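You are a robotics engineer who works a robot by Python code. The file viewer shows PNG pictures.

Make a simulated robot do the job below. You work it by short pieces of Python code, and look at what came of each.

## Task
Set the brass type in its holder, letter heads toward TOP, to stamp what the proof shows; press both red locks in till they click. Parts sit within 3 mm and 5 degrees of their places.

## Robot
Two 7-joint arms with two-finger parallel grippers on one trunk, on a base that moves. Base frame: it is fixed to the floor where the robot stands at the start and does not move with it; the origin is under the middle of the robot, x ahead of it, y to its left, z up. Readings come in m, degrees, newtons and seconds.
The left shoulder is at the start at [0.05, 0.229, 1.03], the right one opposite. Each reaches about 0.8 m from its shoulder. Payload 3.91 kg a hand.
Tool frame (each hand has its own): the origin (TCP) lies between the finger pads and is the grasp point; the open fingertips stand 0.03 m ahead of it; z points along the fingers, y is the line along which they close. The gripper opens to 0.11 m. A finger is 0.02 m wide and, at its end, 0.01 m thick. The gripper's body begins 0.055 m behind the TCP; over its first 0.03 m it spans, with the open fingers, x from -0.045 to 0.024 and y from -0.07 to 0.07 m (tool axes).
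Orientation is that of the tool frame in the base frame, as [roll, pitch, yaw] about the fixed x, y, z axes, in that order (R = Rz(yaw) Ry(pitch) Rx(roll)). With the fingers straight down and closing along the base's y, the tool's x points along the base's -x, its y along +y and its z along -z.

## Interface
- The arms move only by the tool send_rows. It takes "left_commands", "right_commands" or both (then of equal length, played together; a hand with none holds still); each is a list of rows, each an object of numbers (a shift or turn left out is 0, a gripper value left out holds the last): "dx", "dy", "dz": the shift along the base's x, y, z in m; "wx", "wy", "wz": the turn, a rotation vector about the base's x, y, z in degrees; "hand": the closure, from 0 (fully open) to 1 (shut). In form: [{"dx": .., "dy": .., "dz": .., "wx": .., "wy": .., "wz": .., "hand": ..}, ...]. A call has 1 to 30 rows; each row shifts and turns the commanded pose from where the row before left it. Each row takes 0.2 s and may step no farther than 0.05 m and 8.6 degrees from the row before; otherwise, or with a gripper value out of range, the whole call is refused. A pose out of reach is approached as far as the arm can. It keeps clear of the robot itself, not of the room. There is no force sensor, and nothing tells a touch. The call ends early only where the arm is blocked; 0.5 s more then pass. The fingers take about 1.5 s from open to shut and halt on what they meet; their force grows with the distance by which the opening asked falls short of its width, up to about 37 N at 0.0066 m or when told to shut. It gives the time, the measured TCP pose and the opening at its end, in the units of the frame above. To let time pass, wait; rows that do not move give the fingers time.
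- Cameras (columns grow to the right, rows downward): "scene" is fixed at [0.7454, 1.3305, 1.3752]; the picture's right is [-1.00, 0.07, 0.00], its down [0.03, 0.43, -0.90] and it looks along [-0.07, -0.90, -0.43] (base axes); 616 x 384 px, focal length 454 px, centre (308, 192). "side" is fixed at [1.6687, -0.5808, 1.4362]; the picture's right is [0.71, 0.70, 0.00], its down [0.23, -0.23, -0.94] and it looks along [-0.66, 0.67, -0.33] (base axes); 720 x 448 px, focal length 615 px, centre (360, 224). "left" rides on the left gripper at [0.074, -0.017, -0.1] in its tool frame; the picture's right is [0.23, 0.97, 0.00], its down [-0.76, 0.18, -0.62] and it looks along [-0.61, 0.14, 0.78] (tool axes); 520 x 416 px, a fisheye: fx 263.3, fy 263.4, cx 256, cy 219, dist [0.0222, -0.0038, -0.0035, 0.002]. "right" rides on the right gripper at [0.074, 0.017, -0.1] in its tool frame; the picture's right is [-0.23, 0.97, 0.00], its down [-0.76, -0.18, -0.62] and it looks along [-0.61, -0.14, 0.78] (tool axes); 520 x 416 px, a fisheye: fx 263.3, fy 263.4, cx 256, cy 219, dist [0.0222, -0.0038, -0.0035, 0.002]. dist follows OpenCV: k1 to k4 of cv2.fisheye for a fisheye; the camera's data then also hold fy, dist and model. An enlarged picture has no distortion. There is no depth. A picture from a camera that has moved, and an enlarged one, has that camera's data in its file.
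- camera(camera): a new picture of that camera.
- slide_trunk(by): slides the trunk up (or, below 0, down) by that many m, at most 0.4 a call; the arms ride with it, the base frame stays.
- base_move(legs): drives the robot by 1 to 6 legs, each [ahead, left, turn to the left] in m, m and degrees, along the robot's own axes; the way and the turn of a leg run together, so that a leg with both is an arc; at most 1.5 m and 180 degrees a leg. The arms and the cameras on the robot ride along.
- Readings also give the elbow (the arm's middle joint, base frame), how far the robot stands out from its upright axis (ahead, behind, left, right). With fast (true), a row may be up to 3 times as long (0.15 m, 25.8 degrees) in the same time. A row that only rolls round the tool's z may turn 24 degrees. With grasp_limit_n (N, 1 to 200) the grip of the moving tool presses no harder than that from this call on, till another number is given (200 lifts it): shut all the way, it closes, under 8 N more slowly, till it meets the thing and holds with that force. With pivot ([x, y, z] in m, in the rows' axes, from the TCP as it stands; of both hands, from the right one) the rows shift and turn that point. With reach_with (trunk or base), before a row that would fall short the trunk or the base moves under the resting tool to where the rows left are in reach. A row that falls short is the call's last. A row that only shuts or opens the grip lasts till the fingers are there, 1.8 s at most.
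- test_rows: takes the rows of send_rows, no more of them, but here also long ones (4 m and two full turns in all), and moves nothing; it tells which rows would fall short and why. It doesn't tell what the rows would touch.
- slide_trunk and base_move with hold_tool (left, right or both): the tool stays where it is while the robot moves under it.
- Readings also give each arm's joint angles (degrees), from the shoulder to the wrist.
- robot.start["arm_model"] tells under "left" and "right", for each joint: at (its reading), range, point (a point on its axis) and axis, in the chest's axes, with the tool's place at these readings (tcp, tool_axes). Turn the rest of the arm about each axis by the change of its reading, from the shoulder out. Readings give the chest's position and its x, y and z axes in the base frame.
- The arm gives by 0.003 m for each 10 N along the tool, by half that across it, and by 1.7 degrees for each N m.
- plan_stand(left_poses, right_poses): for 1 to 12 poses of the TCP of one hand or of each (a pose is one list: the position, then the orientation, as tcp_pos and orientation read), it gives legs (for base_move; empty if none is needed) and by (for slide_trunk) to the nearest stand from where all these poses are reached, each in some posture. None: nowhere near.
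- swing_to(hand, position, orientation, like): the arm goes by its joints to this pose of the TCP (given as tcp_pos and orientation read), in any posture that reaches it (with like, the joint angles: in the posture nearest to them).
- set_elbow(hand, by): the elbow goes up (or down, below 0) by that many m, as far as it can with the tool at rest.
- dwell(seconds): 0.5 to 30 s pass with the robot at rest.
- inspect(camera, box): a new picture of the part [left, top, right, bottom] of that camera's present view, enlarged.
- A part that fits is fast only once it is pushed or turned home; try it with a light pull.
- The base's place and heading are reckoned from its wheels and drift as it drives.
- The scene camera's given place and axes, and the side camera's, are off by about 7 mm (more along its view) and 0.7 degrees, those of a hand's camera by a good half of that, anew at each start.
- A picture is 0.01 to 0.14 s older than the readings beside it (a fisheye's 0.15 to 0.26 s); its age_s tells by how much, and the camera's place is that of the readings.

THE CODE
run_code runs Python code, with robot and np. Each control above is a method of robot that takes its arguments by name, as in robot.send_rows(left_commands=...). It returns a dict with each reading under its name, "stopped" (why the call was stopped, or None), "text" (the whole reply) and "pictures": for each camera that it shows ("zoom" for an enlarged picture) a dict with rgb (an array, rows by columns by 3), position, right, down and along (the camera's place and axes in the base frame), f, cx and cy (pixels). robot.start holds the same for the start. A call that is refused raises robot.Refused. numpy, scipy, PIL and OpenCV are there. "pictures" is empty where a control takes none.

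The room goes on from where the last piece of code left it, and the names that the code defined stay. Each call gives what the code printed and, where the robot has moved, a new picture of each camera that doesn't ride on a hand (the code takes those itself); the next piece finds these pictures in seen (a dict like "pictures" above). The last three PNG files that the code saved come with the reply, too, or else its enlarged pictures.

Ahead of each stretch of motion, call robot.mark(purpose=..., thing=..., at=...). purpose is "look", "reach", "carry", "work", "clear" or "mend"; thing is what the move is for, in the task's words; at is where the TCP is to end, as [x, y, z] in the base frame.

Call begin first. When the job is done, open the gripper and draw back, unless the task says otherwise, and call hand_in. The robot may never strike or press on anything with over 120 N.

Request:
begin()

```text
The code runs in /workdir/runs/start0.
clock: 0.0
left_tcp_pos: [0.2785, 0.3922, 1.1006]
left_orientation: [-180.0, 0.0, 180.0]
left_opening: 0.1099
left_joint angles: [19.2, 119.3, 13.0, 110.0, 129.9, -108.5, 25.1]
left_elbow: [0.0176, 0.4946, 1.1841]
right_tcp_pos: [0.4143, 0.04, 1.1332]
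right_orientation: [180.0, 0.0, -179.9]
right_opening: 0.1099
right_joint angles: [119.7, 0.0, -74.8, 63.5, -67.8, 115.2, -107.4]
right_elbow: [0.3163, -0.2102, 1.1879]
trunk travel left (down, up): [-0.25, 0.253]
robot x, y, heading: [0.0, 0.0008, -0.0]
stands out: [0.46, 0.295, 0.569, 0.295]
chest position: [-0.0004, 0.0006, 1.0291]
chest axes: [[1.0, 0.0, 0.0], [0.0, 1.0, 0.0], [0.0, 0.0, 1.0]]
at 0 s; pictures: scene, side
```

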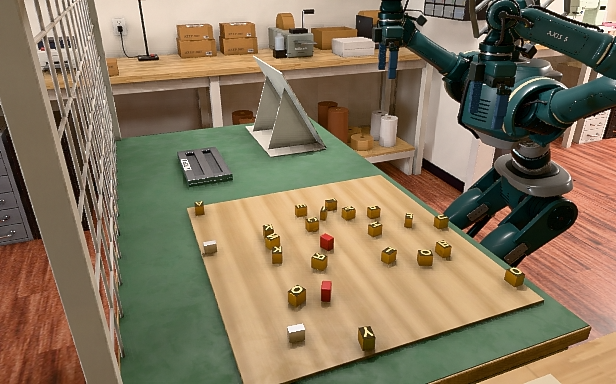

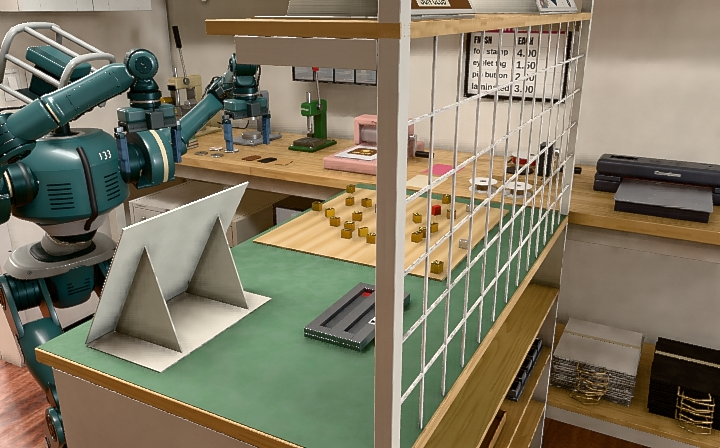

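```python
import numpy as np, cv2
from PIL import Image
print(robot.start.keys())
print(robot.start['arm_model'])
for k,v in robot.start['pictures'].items():
    print(k,{a:b for a,b in v.items() if a!='rgb'})
l=robot.camera(camera='left'); r=robot.camera(camera='right')
print(l['text']); 
for n,p in (('left',l),('right',r)):
    q=p['pictures'][n]; print({a:b for a,b in q.items() if a!='rgb'})
    Image.fromarray(q['rgb']).resize((1040,832)).save(n+'.png')
```

```text
dict_keys(['stopped', 'text', 'clock', 'left_tcp_pos', 'left_orientation', 'left_opening', 'left_joint angles', 'left_elbow', 'right_tcp_pos', 'right_orientation', 'right_opening', 'right_joint angles', 'right_elbow', 'trunk travel left (down, up)', 'robot x, y, heading', 'stands out', 'chest position', 'chest axes', 'pictures', 'arm_model'])
{'left': {'at': [19.18, 119.33, 13.03, 109.96, 129.86, -108.48, 25.07], 'range': [[-66.0, 170.0], [-23.0, 147.0], [-147.0, 147.0], [2.0, 144.0], [-164.0, 164.0], [-115.0, 115.0], [-172.0, 172.0]], 'point': [[0.05, 0.1646, 0.0], [0.05, 0.229, 0.0], [0.035, 0.3101, 0.043], [0.0172, 0.4971, 0.1535], [0.1025, 0.4742, 0.1962], [0.2778, 0.3923, 0.2609], [0.2778, 0.3922, 0.2059]], 'axis': [[0.0, -1.0, 0.0], [0.9445, 0.0, 0.3286], [0.1609, -0.8718, -0.4626], [0.492, 0.4772, -0.7282], [-0.8592, 0.4014, -0.3174], [-0.4234, -0.9059, 0.0003], [-0.0003, 0.0005, 1.0]], 'slides': [False, False, False, False, False, False, False], 'tcp': [0.2778, 0.3922, 0.0709], 'tool_axes': [[-1.0, -0.0004, -0.0003], [-0.0004, 1.0, -0.0005], [0.0003, -0.0005, -1.0]]}, 'right': {'at': [119.71, 0.01, -74.76, 63.55, -67.81, 115.16, -107.38], 'range': [[-66.0, 170.0], [-23.0, 147.0], [-147.0, 147.0], [2.0, 144.0], [-164.0, 164.0], [-115.0, 115.0], [-172.0, 172.0]], 'point': [[0.05, -0.1646, 0.0], [0.05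, -0.229, 0.0], [0.1308, -0.229, 0.0461], [0.3167, -0.2098, 0.1582], [0.3593, -0.1354, 0.2058], [0.4145, 0.0408, 0.2926], [0.4145, 0.0408, 0.2376]], 'axis': [[0.0, -1.0, 0.0], [0.4955, 0.0, -0.8686], [0.8686, -0.0002, 0.4955], [-0.4781, -0.2629, 0.838], [0.2704, 0.8637, 0.4253], [-0.9543, 0.2988, -0.0001], [0.0001, 0.0001, -1.0]], 'slides': [False, False, False, False, False, False, False], 'tcp': [0.4145, 0.0408, 0.1026], 'tool_axes': [[-1.0, 0.0001, -0.0001], [0.0001, 1.0, 0.0001], [0.0001, 0.0001, -1.0]]}}
scene {'position': array([0.7454, 1.3305, 1.3752]), 'right': array([-0.9972,  0.0744,  0.    ]), 'down': array([ 0.032 ,  0.4287, -0.9029]), 'along': array([-0.0672, -0.9004, -0.4299]), 'f': 453.8, 'cx': 308.0, 'cy': 192.0, 'age_s': 0.105}
right {'position': array([0.3392, 0.0582, 1.2324]), 'right': array([2.267e-01, 9.739e-01, 2.000e-04]), 'down': array([ 0.761 , -0.1773,  0.6241]), 'along': array([ 0.6078, -0.1413, -0.7814]), 'f': 263.3, 'cx': 256.0, 'cy': 219.0, 'fy': 263.4, 'dist': array([ 0.0222, -0.0038, -0.0035,  0.002 ]), 'model': 'fisheye', 'age_s': 0.164}
left {'position': array([0.2042, 0.3752, 1.2001]), 'right': array([-2.274e-01,  9.739e-01, -2.000e-04]), 'down': array([0.7612, 0.1779, 0.6237]), 'along': array([ 0.6074,  0.1417, -0.7816]), 'f': 263.3, 'cx': 256.0, 'cy': 219.0, 'fy': 263.4, 'dist': array([ 0.0222, -0.0038, -0.0035,  0.002 ]), 'model': 'fisheye', 'age_s': 0.236}
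side {'position': array([ 1.6687, -0.5808,  1.4362]), 'right': array([0.7097, 0.7045, 0.    ]), 'down': array([ 0.2328, -0.2345, -0.9438]), 'along': array([-0.6649,  0.6699, -0.3304]), 'f': 615.4, 'cx': 360.0, 'cy': 224.0, 'age_s': 0.101}
taken
{'position': array([0.2042, 0.3752, 1.2001]), 'right': array([-2.274e-01,  9.739e-01, -2.000e-04]), 'down': array([0.7612, 0.1779, 0.6237]), 'along': array([ 0.6074,  0.1417, -0.7816]), 'f': 263.3, 'cx': 256.0, 'cy': 219.0, 'fy': 263.4, 'dist': array([ 0.0222, -0.0038, -0.0035,  0.002 ]), 'model': 'fisheye', 'age_s': 0.236}
{'position': array([0.3392, 0.0582, 1.2324]), 'right': array([2.267e-01, 9.739e-01, 2.000e-04]), 'down': array([ 0.761 , -0.1773,  0.6241]), 'along': array([ 0.6078, -0.1413, -0.7814]), 'f': 263.3, 'cx': 256.0, 'cy': 219.0, 'fy': 263.4, 'dist': array([ 0.0222, -0.0038, -0.0035,  0.002 ]), 'model': 'fisheye', 'age_s': 0.164}
at 0 s; pictures: left.png, right.png
```

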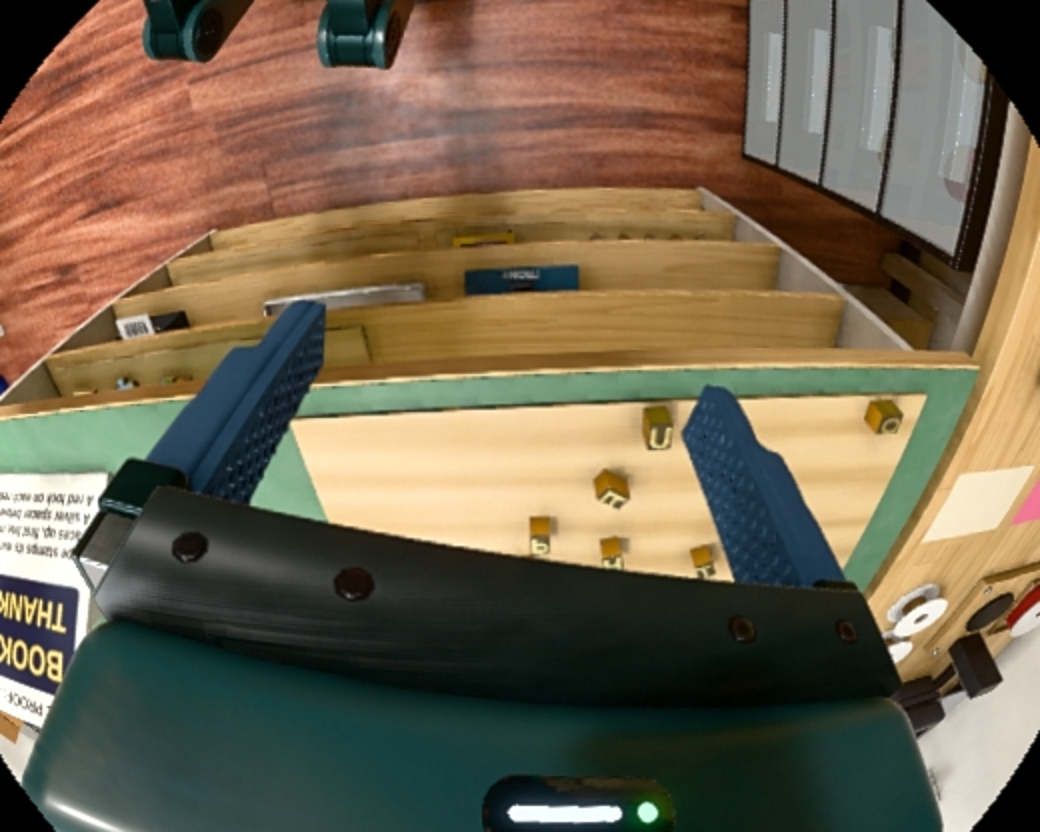

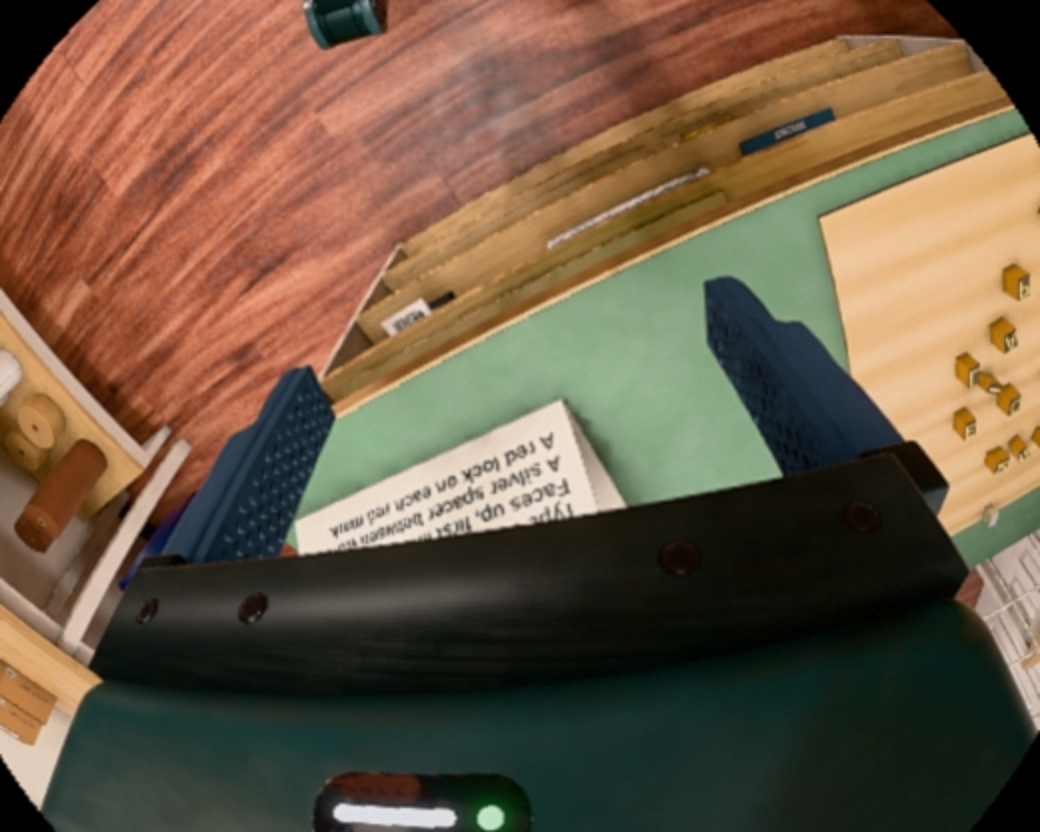

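```python
def insp(cam,box,name=None):
    r=robot.inspect(camera=cam,box=list(box))
    p=r['pictures']['zoom']
    if name: Image.fromarray(p['rgb']).save(name)
    return p
p1=insp('scene',[165,135,245,195],'a.png'); print(p1['rgb'].shape,{a:b for a,b in p1.items() if a!='rgb'})
p2=insp('side',[295,270,415,360],'b.png')
p3=insp('left',[0,225,80,375],'c.png')
```

```text
(384, 616, 3) {'position': array([0.7454, 1.3305, 1.3752]), 'right': array([-0.9972,  0.0744,  0.    ]), 'down': array([ 0.032 ,  0.4287, -0.9029]), 'along': array([-0.0672, -0.9004, -0.4299]), 'f': 2904.6, 'cx': 967.2, 'cy': 364.8, 'age_s': 0.105}
at 0 s; pictures: a.png, b.png, c.png
```

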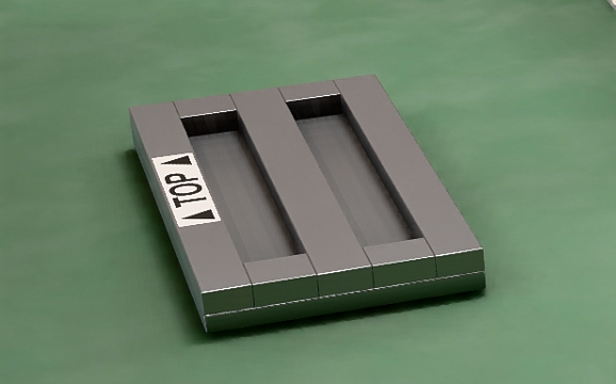

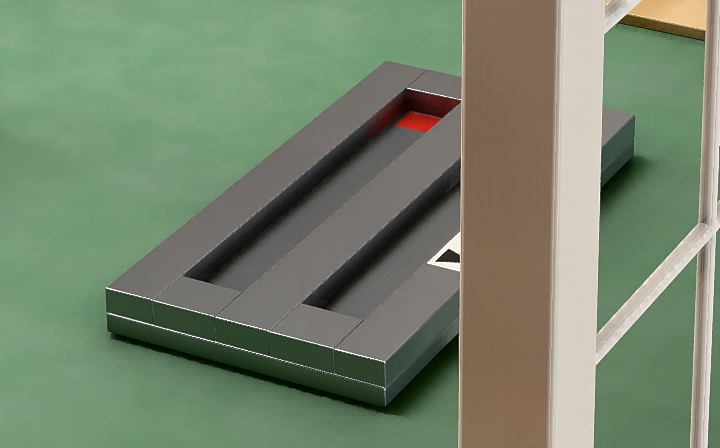

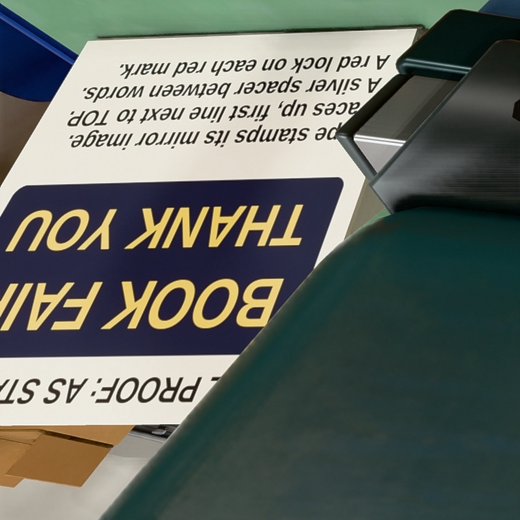

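```python
p3=insp('left',[0,290,50,380]); Image.fromarray(p3['rgb'][::-1,::-1]).save('a.png')
p3=insp('right',[140,190,320,290]); Image.fromarray(p3['rgb'][::-1,::-1]).save('b.png')
p3=insp('scene',[180,170,550,384]); Image.fromarray(p3['rgb']).resize((1232,768)).save('c.png')
```

```text
at 0 s; pictures: a.png, b.png, c.png
```

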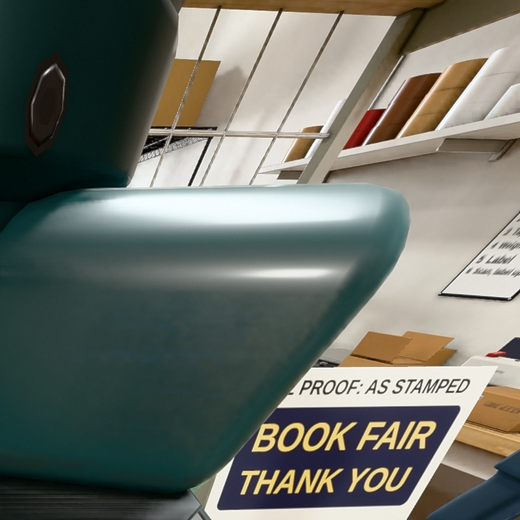

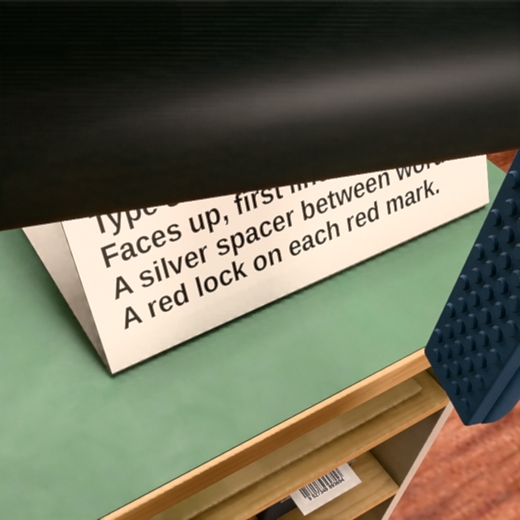

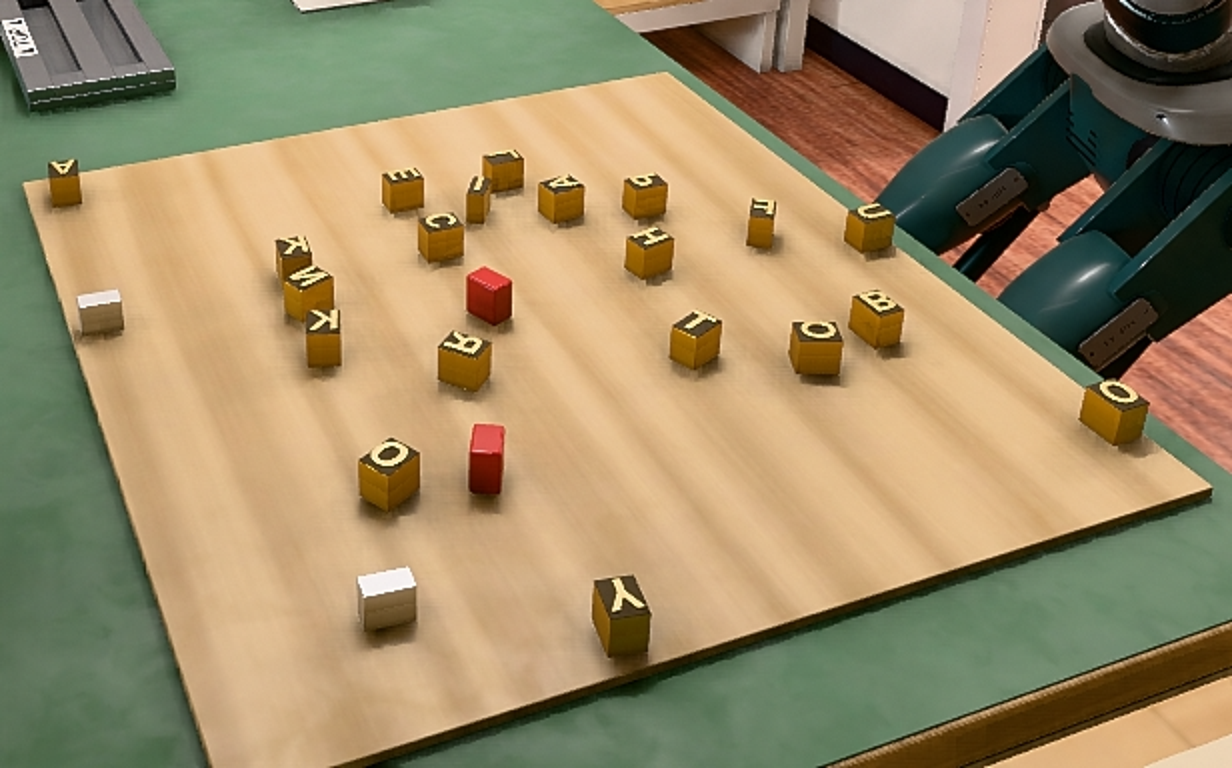

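```python
Z={}
Z['s1']=insp('scene',[285,190,391,256]); 
Z['s2']=insp('scene',[365,190,471,275]); 
Z['s3']=insp('scene',[240,215,346,281]); 
for k,n in (('s1','a'),('s2','b'),('s3','c')):
    Image.fromarray(Z[k]['rgb']).resize((1232,768),Image.BICUBIC).save(n+'.png'); print(Z[k]['f'],Z[k]['cx'],Z[k]['cy'])
```

```text
2637.4 133.7 11.8
2050.3 -188.9 9.0
2637.4 395.2 -133.4
at 0 s; pictures: a.png, b.png, c.png
```

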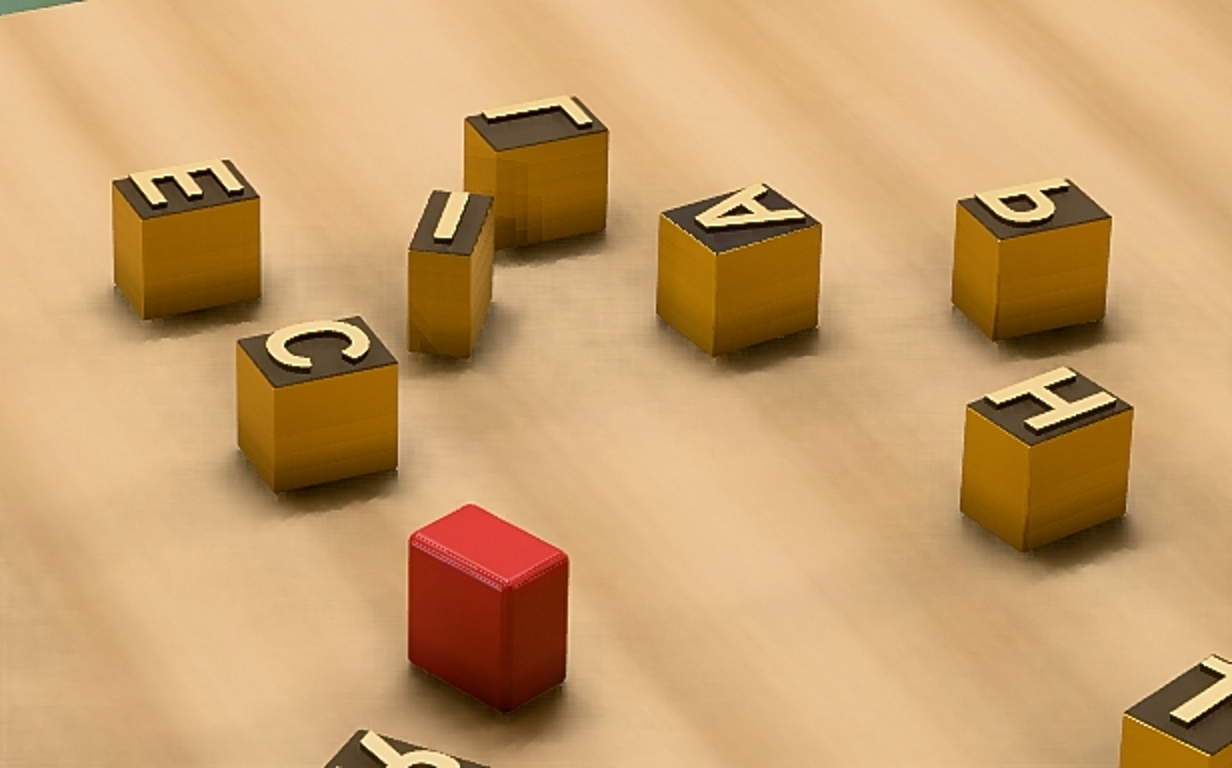

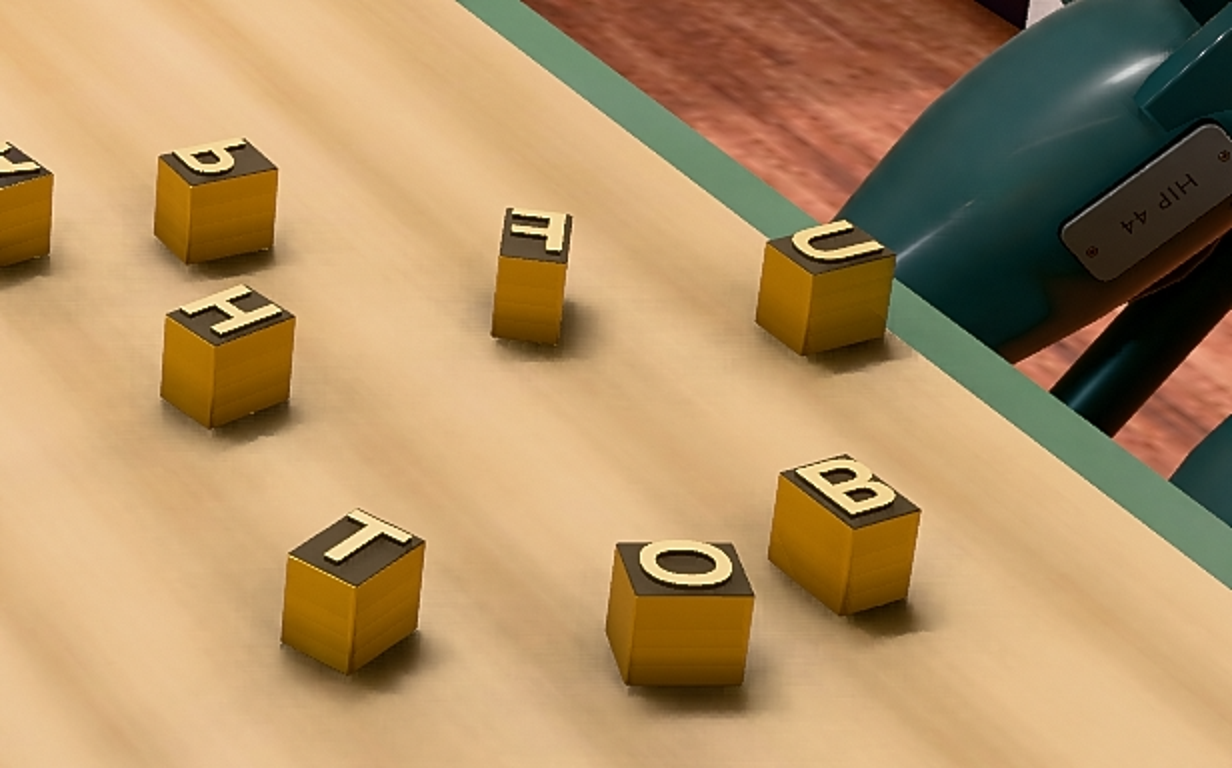

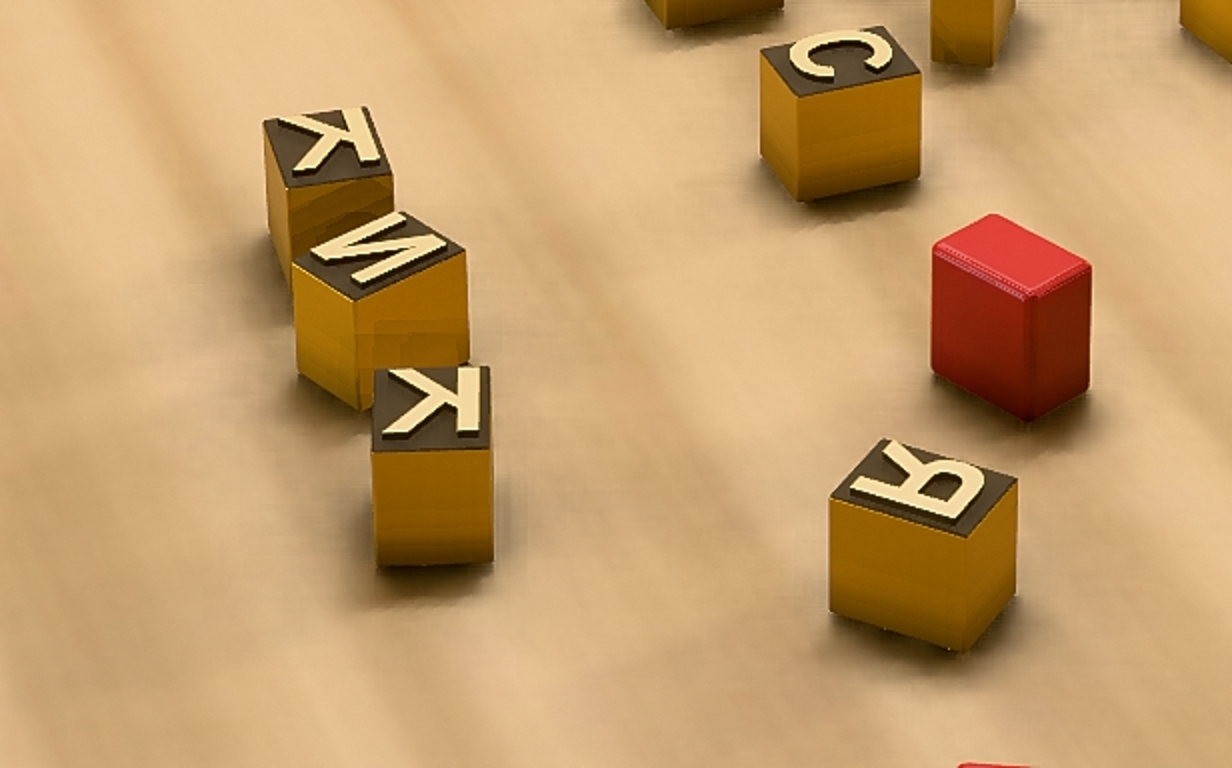

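```python
Z['s4']=insp('scene',[275,270,395,360]); 
Z['s5']=insp('scene',[165,190,271,262]); 
Z['s6']=insp('scene',[450,250,556,316]); 
for k,n in (('s4','a'),('s5','b'),('s6','c')):
    Image.fromarray(Z[k]['rgb']).resize((1232,768),Image.BICUBIC).save(n+'.png'); print(Z[k]['f'],Z[k]['cx'],Z[k]['cy'])
```

```text
1936.4 192.8 -332.8
2420.5 788.0 10.7
2637.4 -825.2 -336.8
at 0 s; pictures: a.png, b.png, c.png
```

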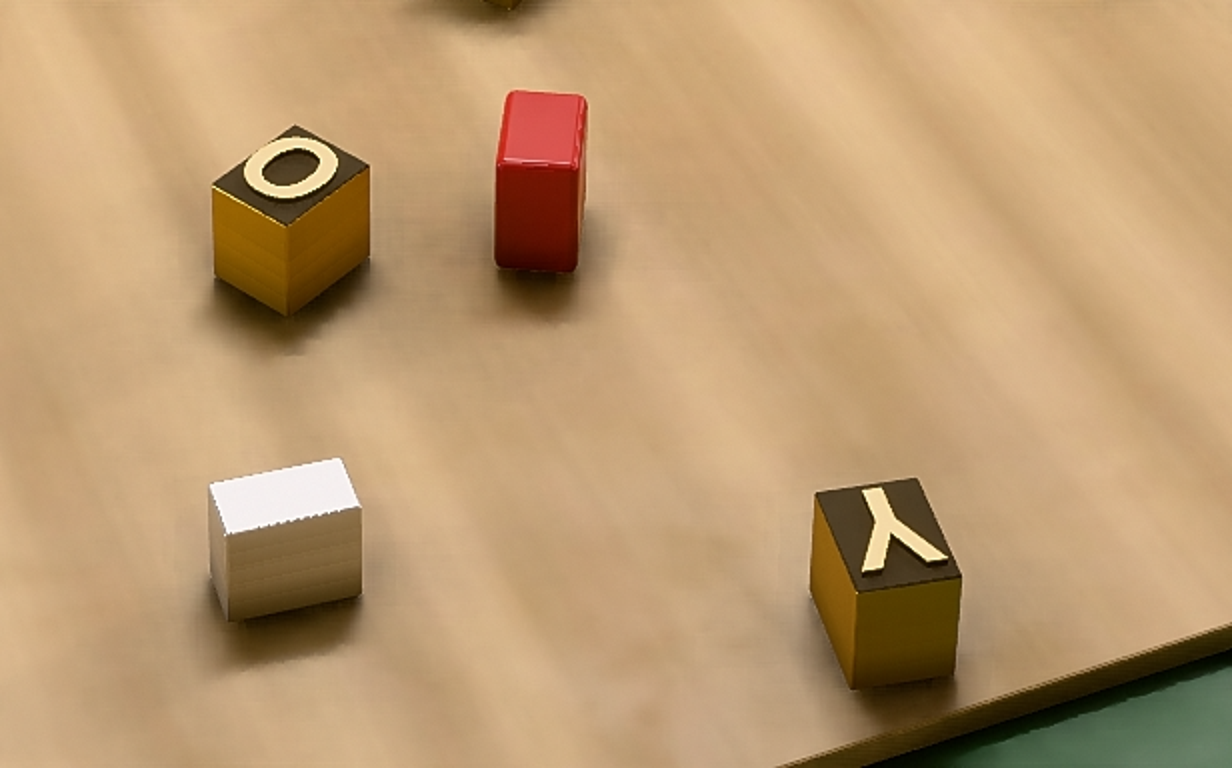

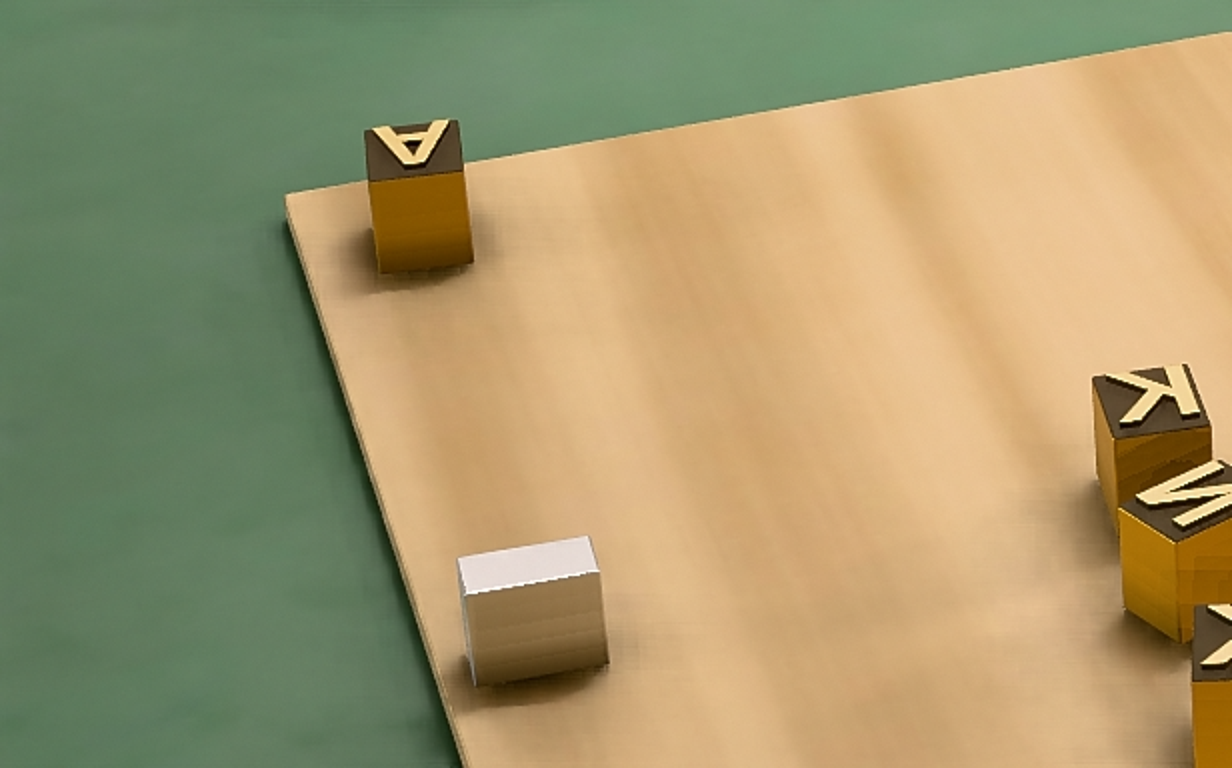

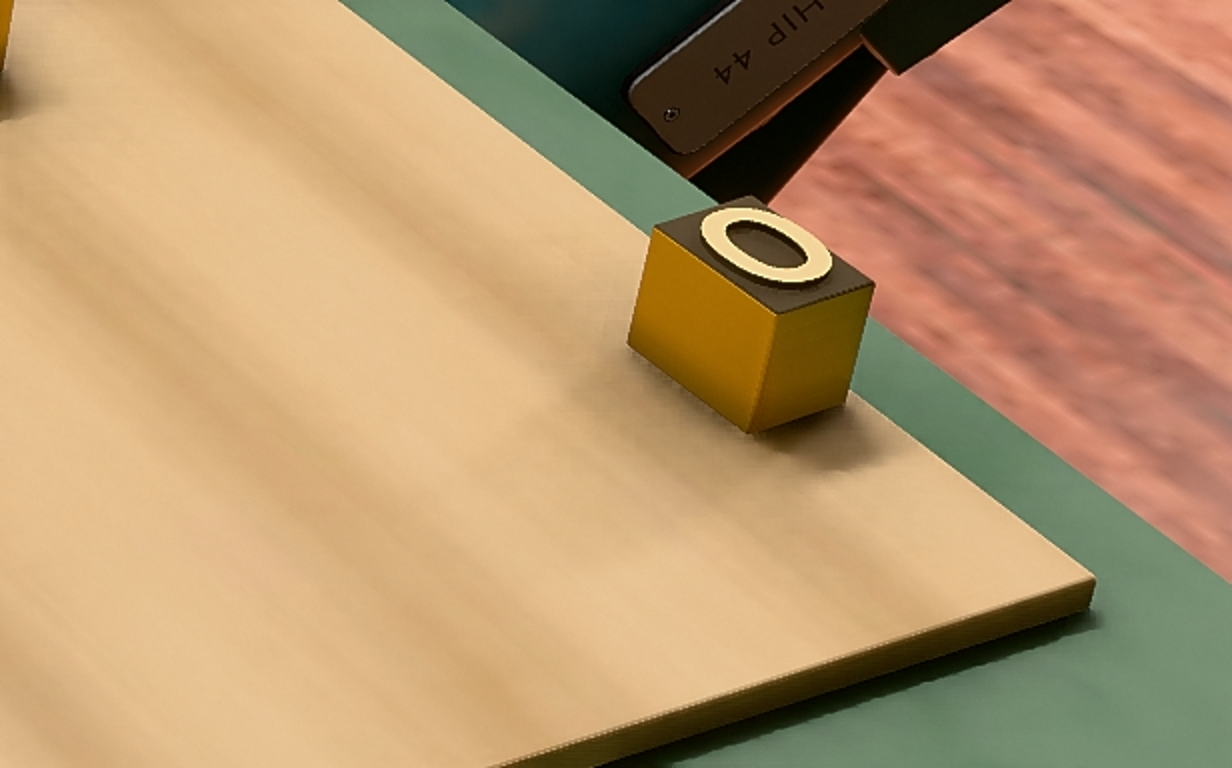

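```python
Z['d1']=insp('side',[280,175,400,250]); 
Z['d2']=insp('side',[385,175,535,290]); 
Z['d3']=insp('side',[100,100,280,200]); 
for k,n in (('d1','a'),('d2','b'),('d3','c')):
    Image.fromarray(Z[k]['rgb']).resize((1440,896),Image.BICUBIC).save(n+'.png'); print(Z[k]['f'],Z[k]['cx'],Z[k]['cy'])
```

```text
3676.2 479.5 292.7
2397.5 -29.6 190.9
2461.7 1040.0 520.0
at 0 s; pictures: a.png, b.png, c.png
```

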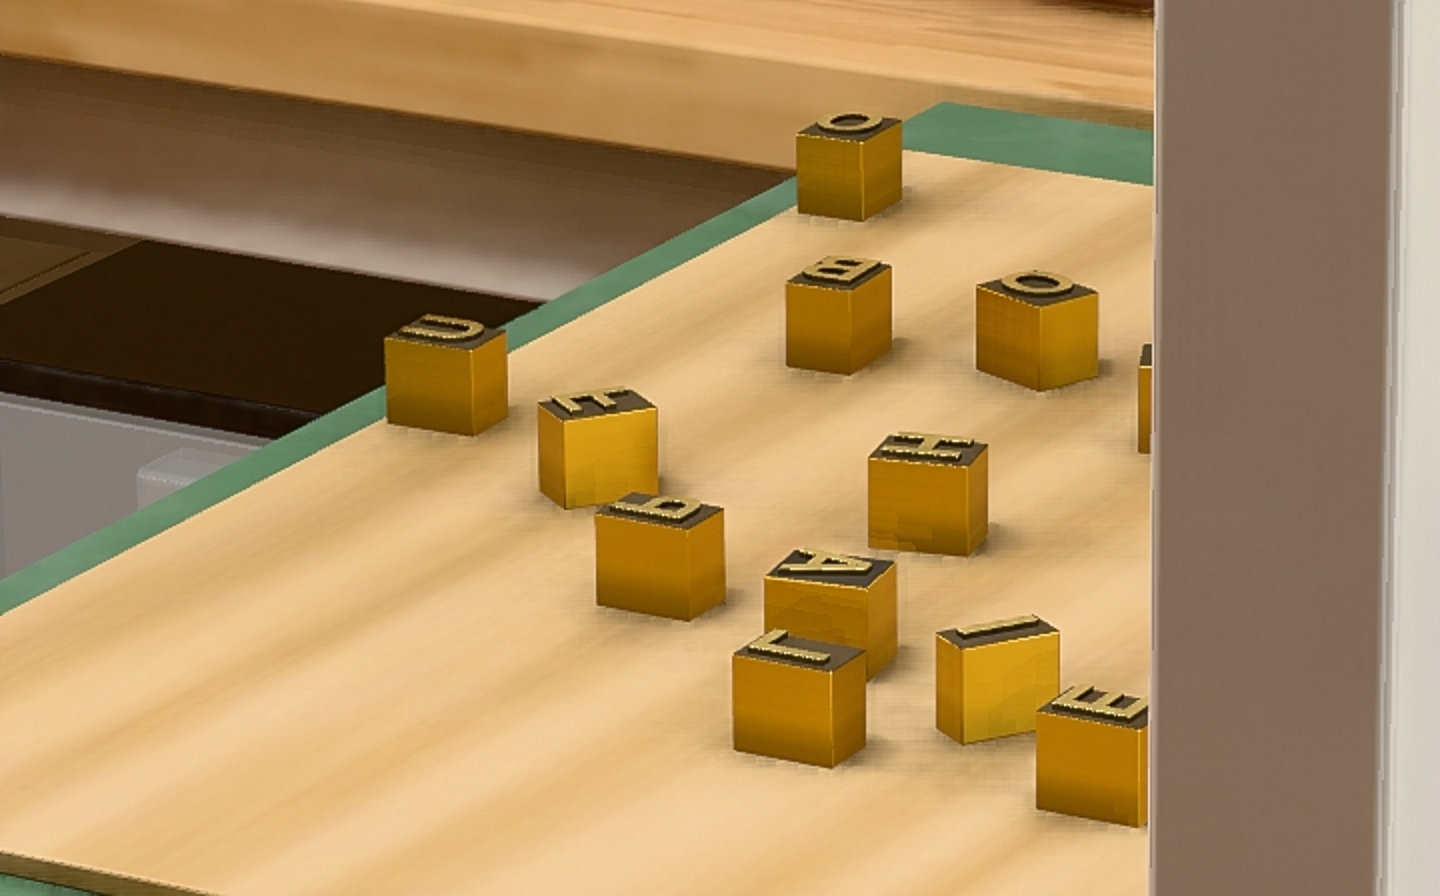

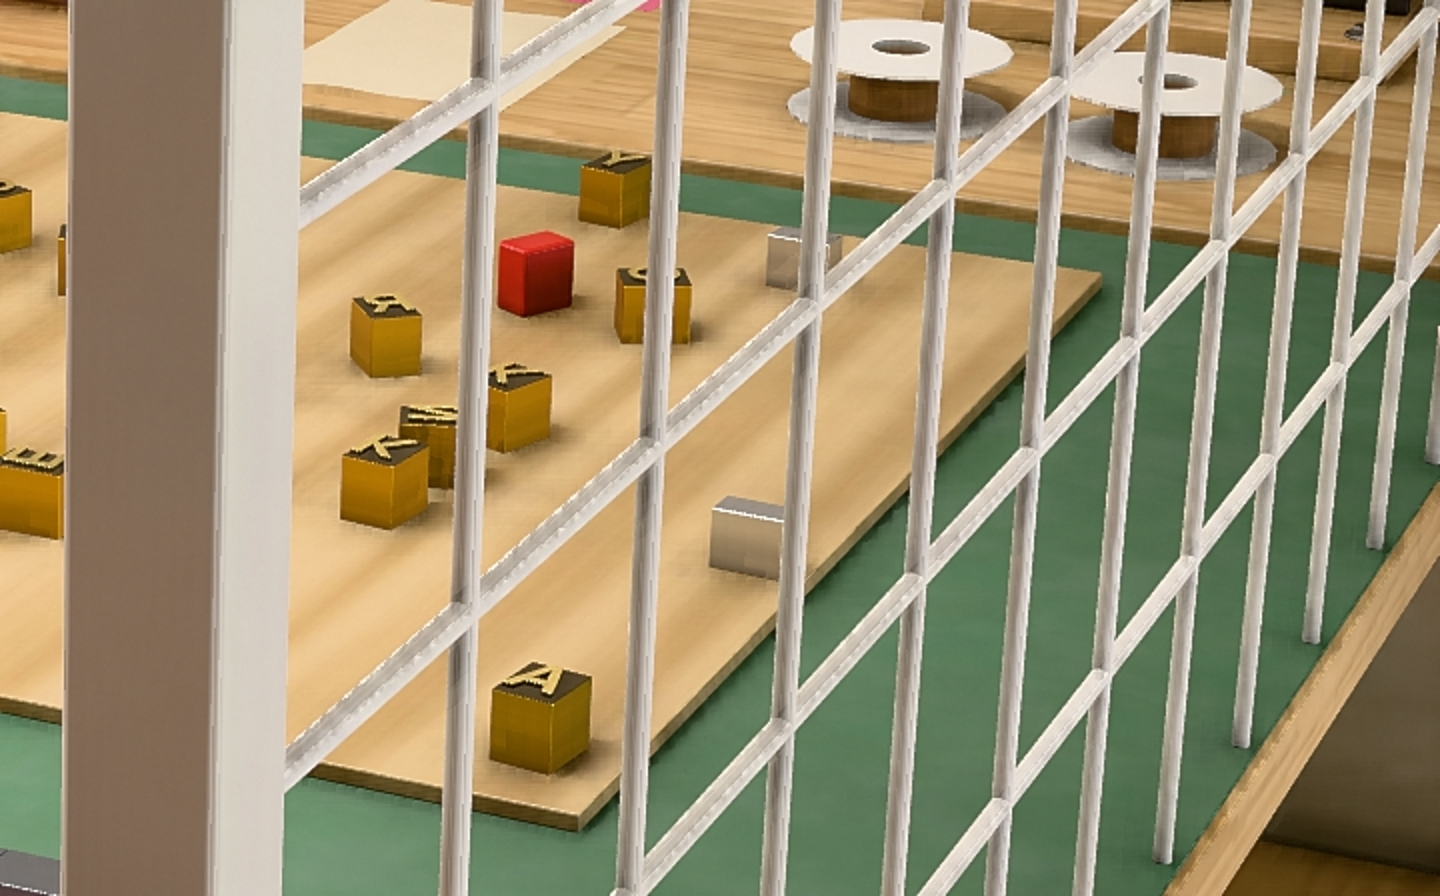

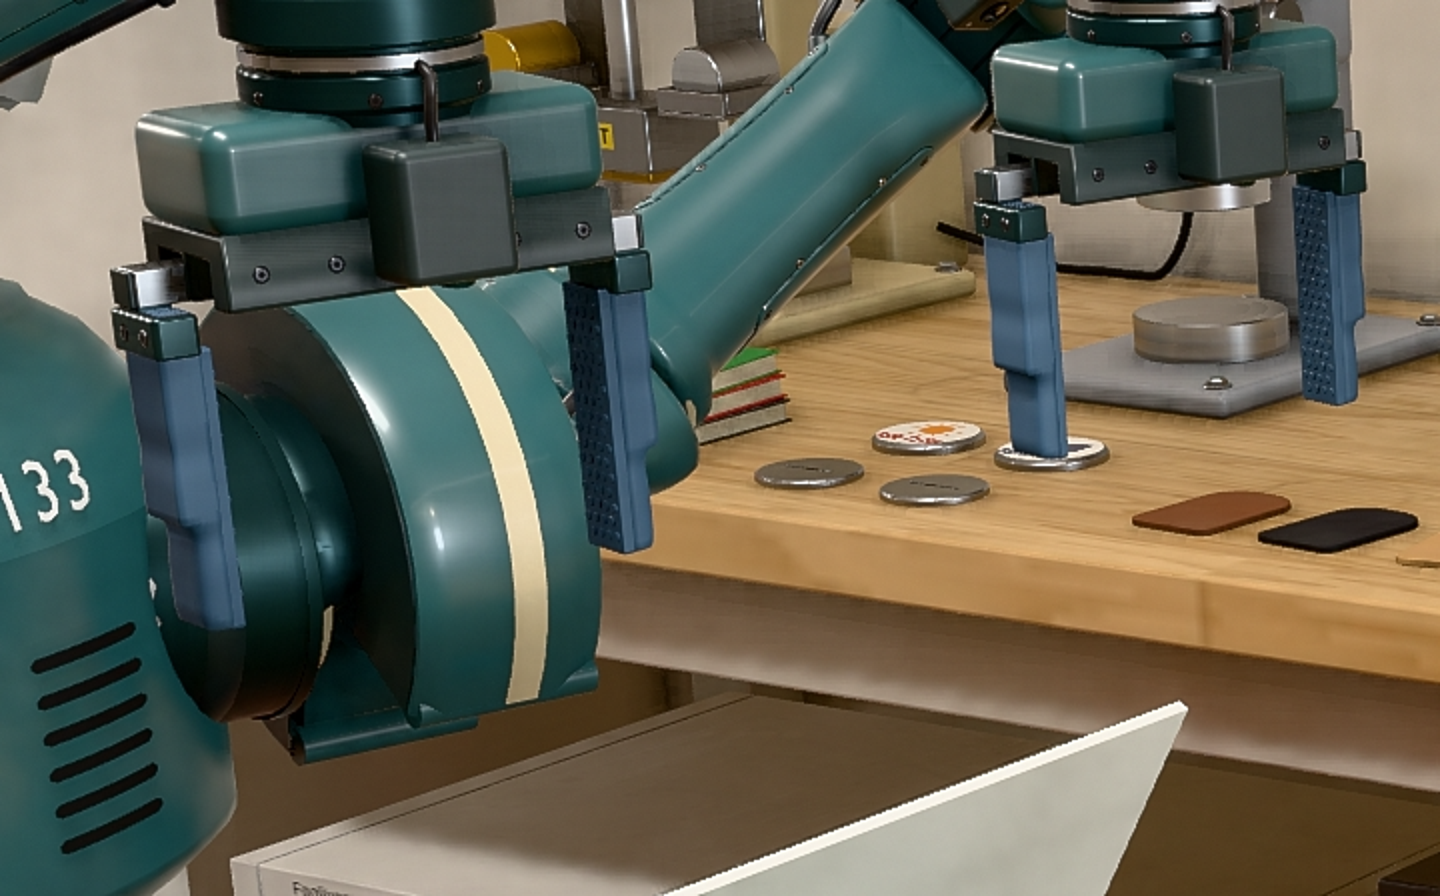

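```python
from scipy.spatial.transform import Rotation as Rot
from scipy.optimize import least_squares
Z['hs']=p1; Z['hd']=p2
Z['S']=robot.start['pictures']['scene']; Z['D']=robot.start['pictures']['side']
def ray(p,u,v,s=1):
    u=u/s; v=v/s
    if p.get('model')=='fisheye':
        xy=cv2.fisheye.undistortPoints(np.array([[[u,v]]],float),np.array([[p['f'],0,p['cx']],[0,p['fy'],p['cy']],[0,0,1]]),np.array(p['dist']))[0,0]
        x,y=xy
    else:
        x=(u-p['cx'])/p['f']; y=(v-p['cy'])/p['f']
    d=x*np.array(p['right'])+y*np.array(p['down'])+np.array(p['along'])
    return np.array(p['position']),d/np.linalg.norm(d)
def tri(*rays):
    A=np.zeros((3,3));b=np.zeros(3)
    for o,d in rays:
        M=np.eye(3)-np.outer(d,d);A+=M;b+=M@o
    X=np.linalg.solve(A,b)
    return X,[round(float(np.linalg.norm(np.cross(X-o,d))),4) for o,d in rays]
def onz(r,z):
    o,d=r; return o+d*(z-o[2])/d[2]
np.set_printoptions(precision=4,suppress=True,linewidth=150)
print('board far low',tri(ray(Z['s5'],286,195,2),ray(Z['d2'],580,815,2)))
print('board near low',tri(ray(Z['S'],381,175.5),ray(Z['D'],252,240)))
print('holder near low',tri(ray(Z['hs'],374,74),ray(Z['hd'],106,288)))
print('holder far low',tri(ray(Z['hs'],129,108),ray(Z['hd'],386,362)))
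print('holder near high',tri(ray(Z['hs'],484,248),ray(Z['hd'],387,61)))
print('holder far high',tri(ray(Z['hs'],202,293),ray(Z['hd'],635,113)))
print('proof top +y',tri(ray(Z['S'],281,72),ray(Z['D'],248,182)))
print('proof top -y',tri(ray(Z['S'],252,56),ray(Z['D'],124,228)))
print('proof base far +y',tri(ray(Z['S'],271,156),ray(Z['D'],271,298)))
print('proof base far -y',tri(ray(Z['S'],246,127),ray(Z['D'],161,371)))
print('table near +y',tri(ray(Z['S'],591,326),ray(Z['d1'],942,102,2)))
z=0.87
for n,(u,v) in {'tablecorner near -y':(36,349),'proof near -y':(85,345),'fence foot':(420,426),'fence far':(562,216)}.items(): print(n,onz(ray(Z['D'],u,v),z))
```

```text
board far low (array([0.9529, 0.3878, 0.8939]), [0.0006, 0.0006])
board near low (array([0.4713, 0.2436, 0.8959]), [0.0021, 0.0021])
holder near low (array([0.9278, 0.0258, 0.9121]), [0.0013, 0.0013])
holder far low (array([1.0339, 0.0592, 0.9114]), [0.0001, 0.0001])
holder near high (array([0.8612, 0.2328, 0.9098]), [0.0011, 0.0011])
holder far high (array([0.9675, 0.2664, 0.9096]), [0.0006, 0.0006])
proof top +y (array([0.7273, 0.065 , 1.1326]), [0.0054, 0.0054])
proof top -y (array([ 0.8161, -0.2192,  1.1337]), [0.004, 0.004])
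proof base far +y (array([0.7627, 0.0783, 0.8957]), [0.003, 0.003])
proof base far -y (array([ 0.8495, -0.2056,  0.8973]), [0.0035, 0.0035])
table near +y (array([0.2698, 0.8212, 0.8866]), [0.0009, 0.0009])
tablecorner near -y [ 0.5937 -0.3082  0.87  ]
proof near -y [ 0.6413 -0.2417  0.87  ]
fence foot [1.2094 0.0043 0.87  ]
fence far [0.8945 1.0285 0.87  ]
at 0 s; pictures: none, as the robot has not moved
```

```python
TC={'E':('s1',[(112,181),(232,159),(260,196),(142,220)]),
'C':('s1',[(237,339),(359,316),(398,364),(274,388)]),
'I':('s1',[(432,190),(494,195),(471,256),(408,251)]),
'L':('s1',[(464,117),(577,96),(608,129),(496,152)]),
'A1':('s1',[(660,214),(765,184),(821,223),(717,253)]),
'P':('s1',[(957,199),(1068,178),(1112,217),(999,239)]),
'H':('s1',[(966,403),(1071,366),(1134,406),(1031,446)]),
'lock1':('s1',[(408,538),(470,502),(570,553),(508,590)]),
'F':('s2',[(506,207),(573,212),(567,263),(498,257)]),
'U':('s2',[(766,240),(846,221),(896,254),(813,275)]),
'T':('s2',[(287,554),(357,508),(425,541),(356,586)]),
'O1':('s2',[(616,542),(734,543),(754,596),(633,595)]),
'B':('s2',[(778,473),(846,454),(921,510),(853,530)]),
'K1':('s3',[(263,120),(367,106),(393,174),(287,188)]),
'N':('s3',[(293,263),(403,211),(466,249),(356,300)]),
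'K2':('s3',[(374,367),(489,365),(492,449),(372,451)]),
'R':('s3',[(830,497),(884,439),(1018,478),(966,537)]),
'O2':('s4',[(212,185),(295,125),(370,165),(288,226)]),
'lock2':('s4',[(508,90),(589,93),(581,168),(497,164)]),
'sp1':('s4',[(208,484),(340,458),(361,506),(227,534)]),
'Y':('s4',[(814,492),(917,477),(962,575),(856,592)]),
'A2':('s5',[(364,130),(457,120),(463,171),(369,181)]),
'sp2':('s5',[(457,558),(588,536),(599,571),(466,595)]),
'O3':('s6',[(654,228),(750,196),(875,284),(776,315)])}
# heights from vertical edges
for n,k,t,b in [('E','s1',(142,220),(145,320)),('lock1','s1',(508,590),(504,713)),('sp1','s4',(227,534),(229,621)),('O3','s6',(776,315),(750,434)),('O2','s4',(288,226),(287,317))]:
    B=onz(ray(Z[k],*b,2),0.894); T,e=tri(ray(Z[k],*t,2),(B,np.array([0,0,1.])))
    print(n,T[2]-0.894,e)
P0={}
for n,(k,c) in TC.items():
    h=0.03 if 'lock' in n else 0.02 if 'sp' in n else 0.024
    X=np.array([onz(ray(Z[k],u,v,2),0.894+h) for u,v in c])
    e1=(X[1]-X[0]+X[2]-X[3])/2; e2=(X[2]-X[1]+X[3]-X[0])/2
    if np.linalg.norm(e1)<np.linalg.norm(e2): e1,e2=e2,e1
    P0[n]=dict(c=X.mean(0),th=np.degrees(np.arctan2(e1[1],e1[0])),d=np.linalg.norm(e1),w=np.linalg.norm(e2),h=h)
    print(n,X.mean(0),'%.1f %.1f d %.1f w %.1f'%(P0[n]['th'],np.degrees(np.arctan2(e2[1],e2[0])),P0[n]['d']*1e3,P0[n]['w']*1e3))
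for u,v in [(180,117),(233,109),(306,254),(244,263),(286,101),(340,93),(424,237),(365,246),(374,74),(129,108),(484,248),(202,293)]:
    X=onz(ray(Z['hs'],u,v),0.911); print(X, Rot.from_euler('z',-17.5,degrees=True).apply(X))
```

```text
E 0.021406636237507826 [0.0002, 0.0002]
lock1 0.023911329959183103 [0.0001, 0.0001]
sp1 0.01924225952822589 [0.0, 0.0]
O3 0.02119135950855333 [0.0002, 0.0002]
O2 0.021333125864772318 [0.0002, 0.0002]
E [0.6946 0.4443 0.918 ] -161.3 105.7 d 24.3 w 16.7
C [0.6752 0.5092 0.918 ] -162.9 106.2 d 23.6 w 19.0
I [0.6461 0.4617 0.918 ] 73.9 165.9 d 25.1 w 11.8
L [0.6253 0.4217 0.918 ] -161.1 106.0 d 24.2 w 15.7
A1 [0.5919 0.464  0.918 ] -153.7 116.3 d 23.8 w 18.3
P [0.5363 0.464  0.918 ] -162.7 106.1 d 23.8 w 17.1
H [0.5488 0.538  0.918 ] -150.1 117.9 d 24.2 w 17.3
lock1 [0.6534 0.5876 0.924 ] 129.9 -136.9 d 22.8 w 15.7
F [0.4699 0.506  0.918 ] 70.8 165.8 d 25.6 w 15.6
U [0.4036 0.5172 0.918 ] -160.1 108.5 d 23.6 w 17.8
T [0.5432 0.6345 0.918 ] -139.1 130.4 d 24.0 w 17.1
O1 [0.479  0.6473 0.918 ] 174.9 83.4 d 24.1 w 19.5
B [0.4356 0.6212 0.918 ] 109.4 -159.2 d 24.1 w 17.9
K1 [0.7662 0.533  0.918 ] 100.5 -169.0 d 24.3 w 18.4
N [0.7574 0.57   0.918 ] -140.4 129.0 d 23.9 w 16.6
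K2 [0.7493 0.6173 0.918 ] 89.4 177.5 d 24.5 w 18.6
R [0.6735 0.6457 0.918 ] 147.8 -122.2 d 23.4 w 18.4
O2 [0.7191 0.7393 0.918 ] -134.0 135.7 d 23.7 w 19.0
lock2 [0.671  0.7366 0.924 ] 79.2 171.8 d 23.1 w 15.6
sp1 [0.7247 0.821  0.914 ] -168.0 103.0 d 23.4 w 12.4
Y [0.6253 0.8419 0.918 ] 96.8 -172.4 d 23.7 w 18.2
A2 [0.9198 0.4171 0.918 ] 100.6 -170.3 d 24.2 w 19.0
sp2 [0.8776 0.5766 0.914 ] -165.0 104.7 d 23.5 w 12.8
O3 [0.3433 0.7165 0.918 ] 108.4 -160.2 d 23.7 w 19.3
[1.0089 0.0714 0.911 ] [ 0.9837 -0.2353  0.911 ]
[0.9866 0.0627 0.911 ] [ 0.9598 -0.2369  0.911 ]
[0.9315 0.2345 0.911 ] [ 0.9589 -0.0565  0.911 ]
[0.9552 0.2419 0.911 ] [ 0.9837 -0.0565  0.911 ]
[0.9639 0.0539 0.911 ] [ 0.9355 -0.2385  0.911 ]
[0.9404 0.0449 0.911 ] [ 0.9104 -0.2399  0.911 ]
[0.8856 0.2203 0.911 ] [ 0.9109 -0.0562  0.911 ]
[0.9087 0.228  0.911 ] [ 0.9352 -0.0558  0.911 ]
[0.9276 0.0199 0.911 ] [ 0.8907 -0.2599  0.911 ]
[1.0341 0.0578 0.911 ] [ 1.0037 -0.2558  0.911 ]
[0.8603 0.2336 0.911 ] [ 0.8907 -0.0359  0.911 ]
[0.9672 0.2706 0.911 ] [ 1.0038 -0.0327  0.911 ]
at 0 s; pictures: none, as the robot has not moved
```

```python
Z['h1']=insp('scene',[172,140,232,177]); Z['h2']=insp('scene',[180,160,240,197]); Z['h3']=insp('side',[298,275,398,355])
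for k,n in (('h1','a'),('h2','b'),('h3','c')):
    im=Z[k]['rgb']; Image.fromarray(im).resize((im.shape[1]*2,im.shape[0]*2),Image.BICUBIC).save(n+'.png'); print(Z[k]['f'],Z[k]['cx'],Z[k]['cy'])
```

```text
4659.4 1396.3 535.9
4659.4 1314.1 330.6
3446.4 427.2 -285.6
at 0 s; pictures: a.png, b.png, c.png
```

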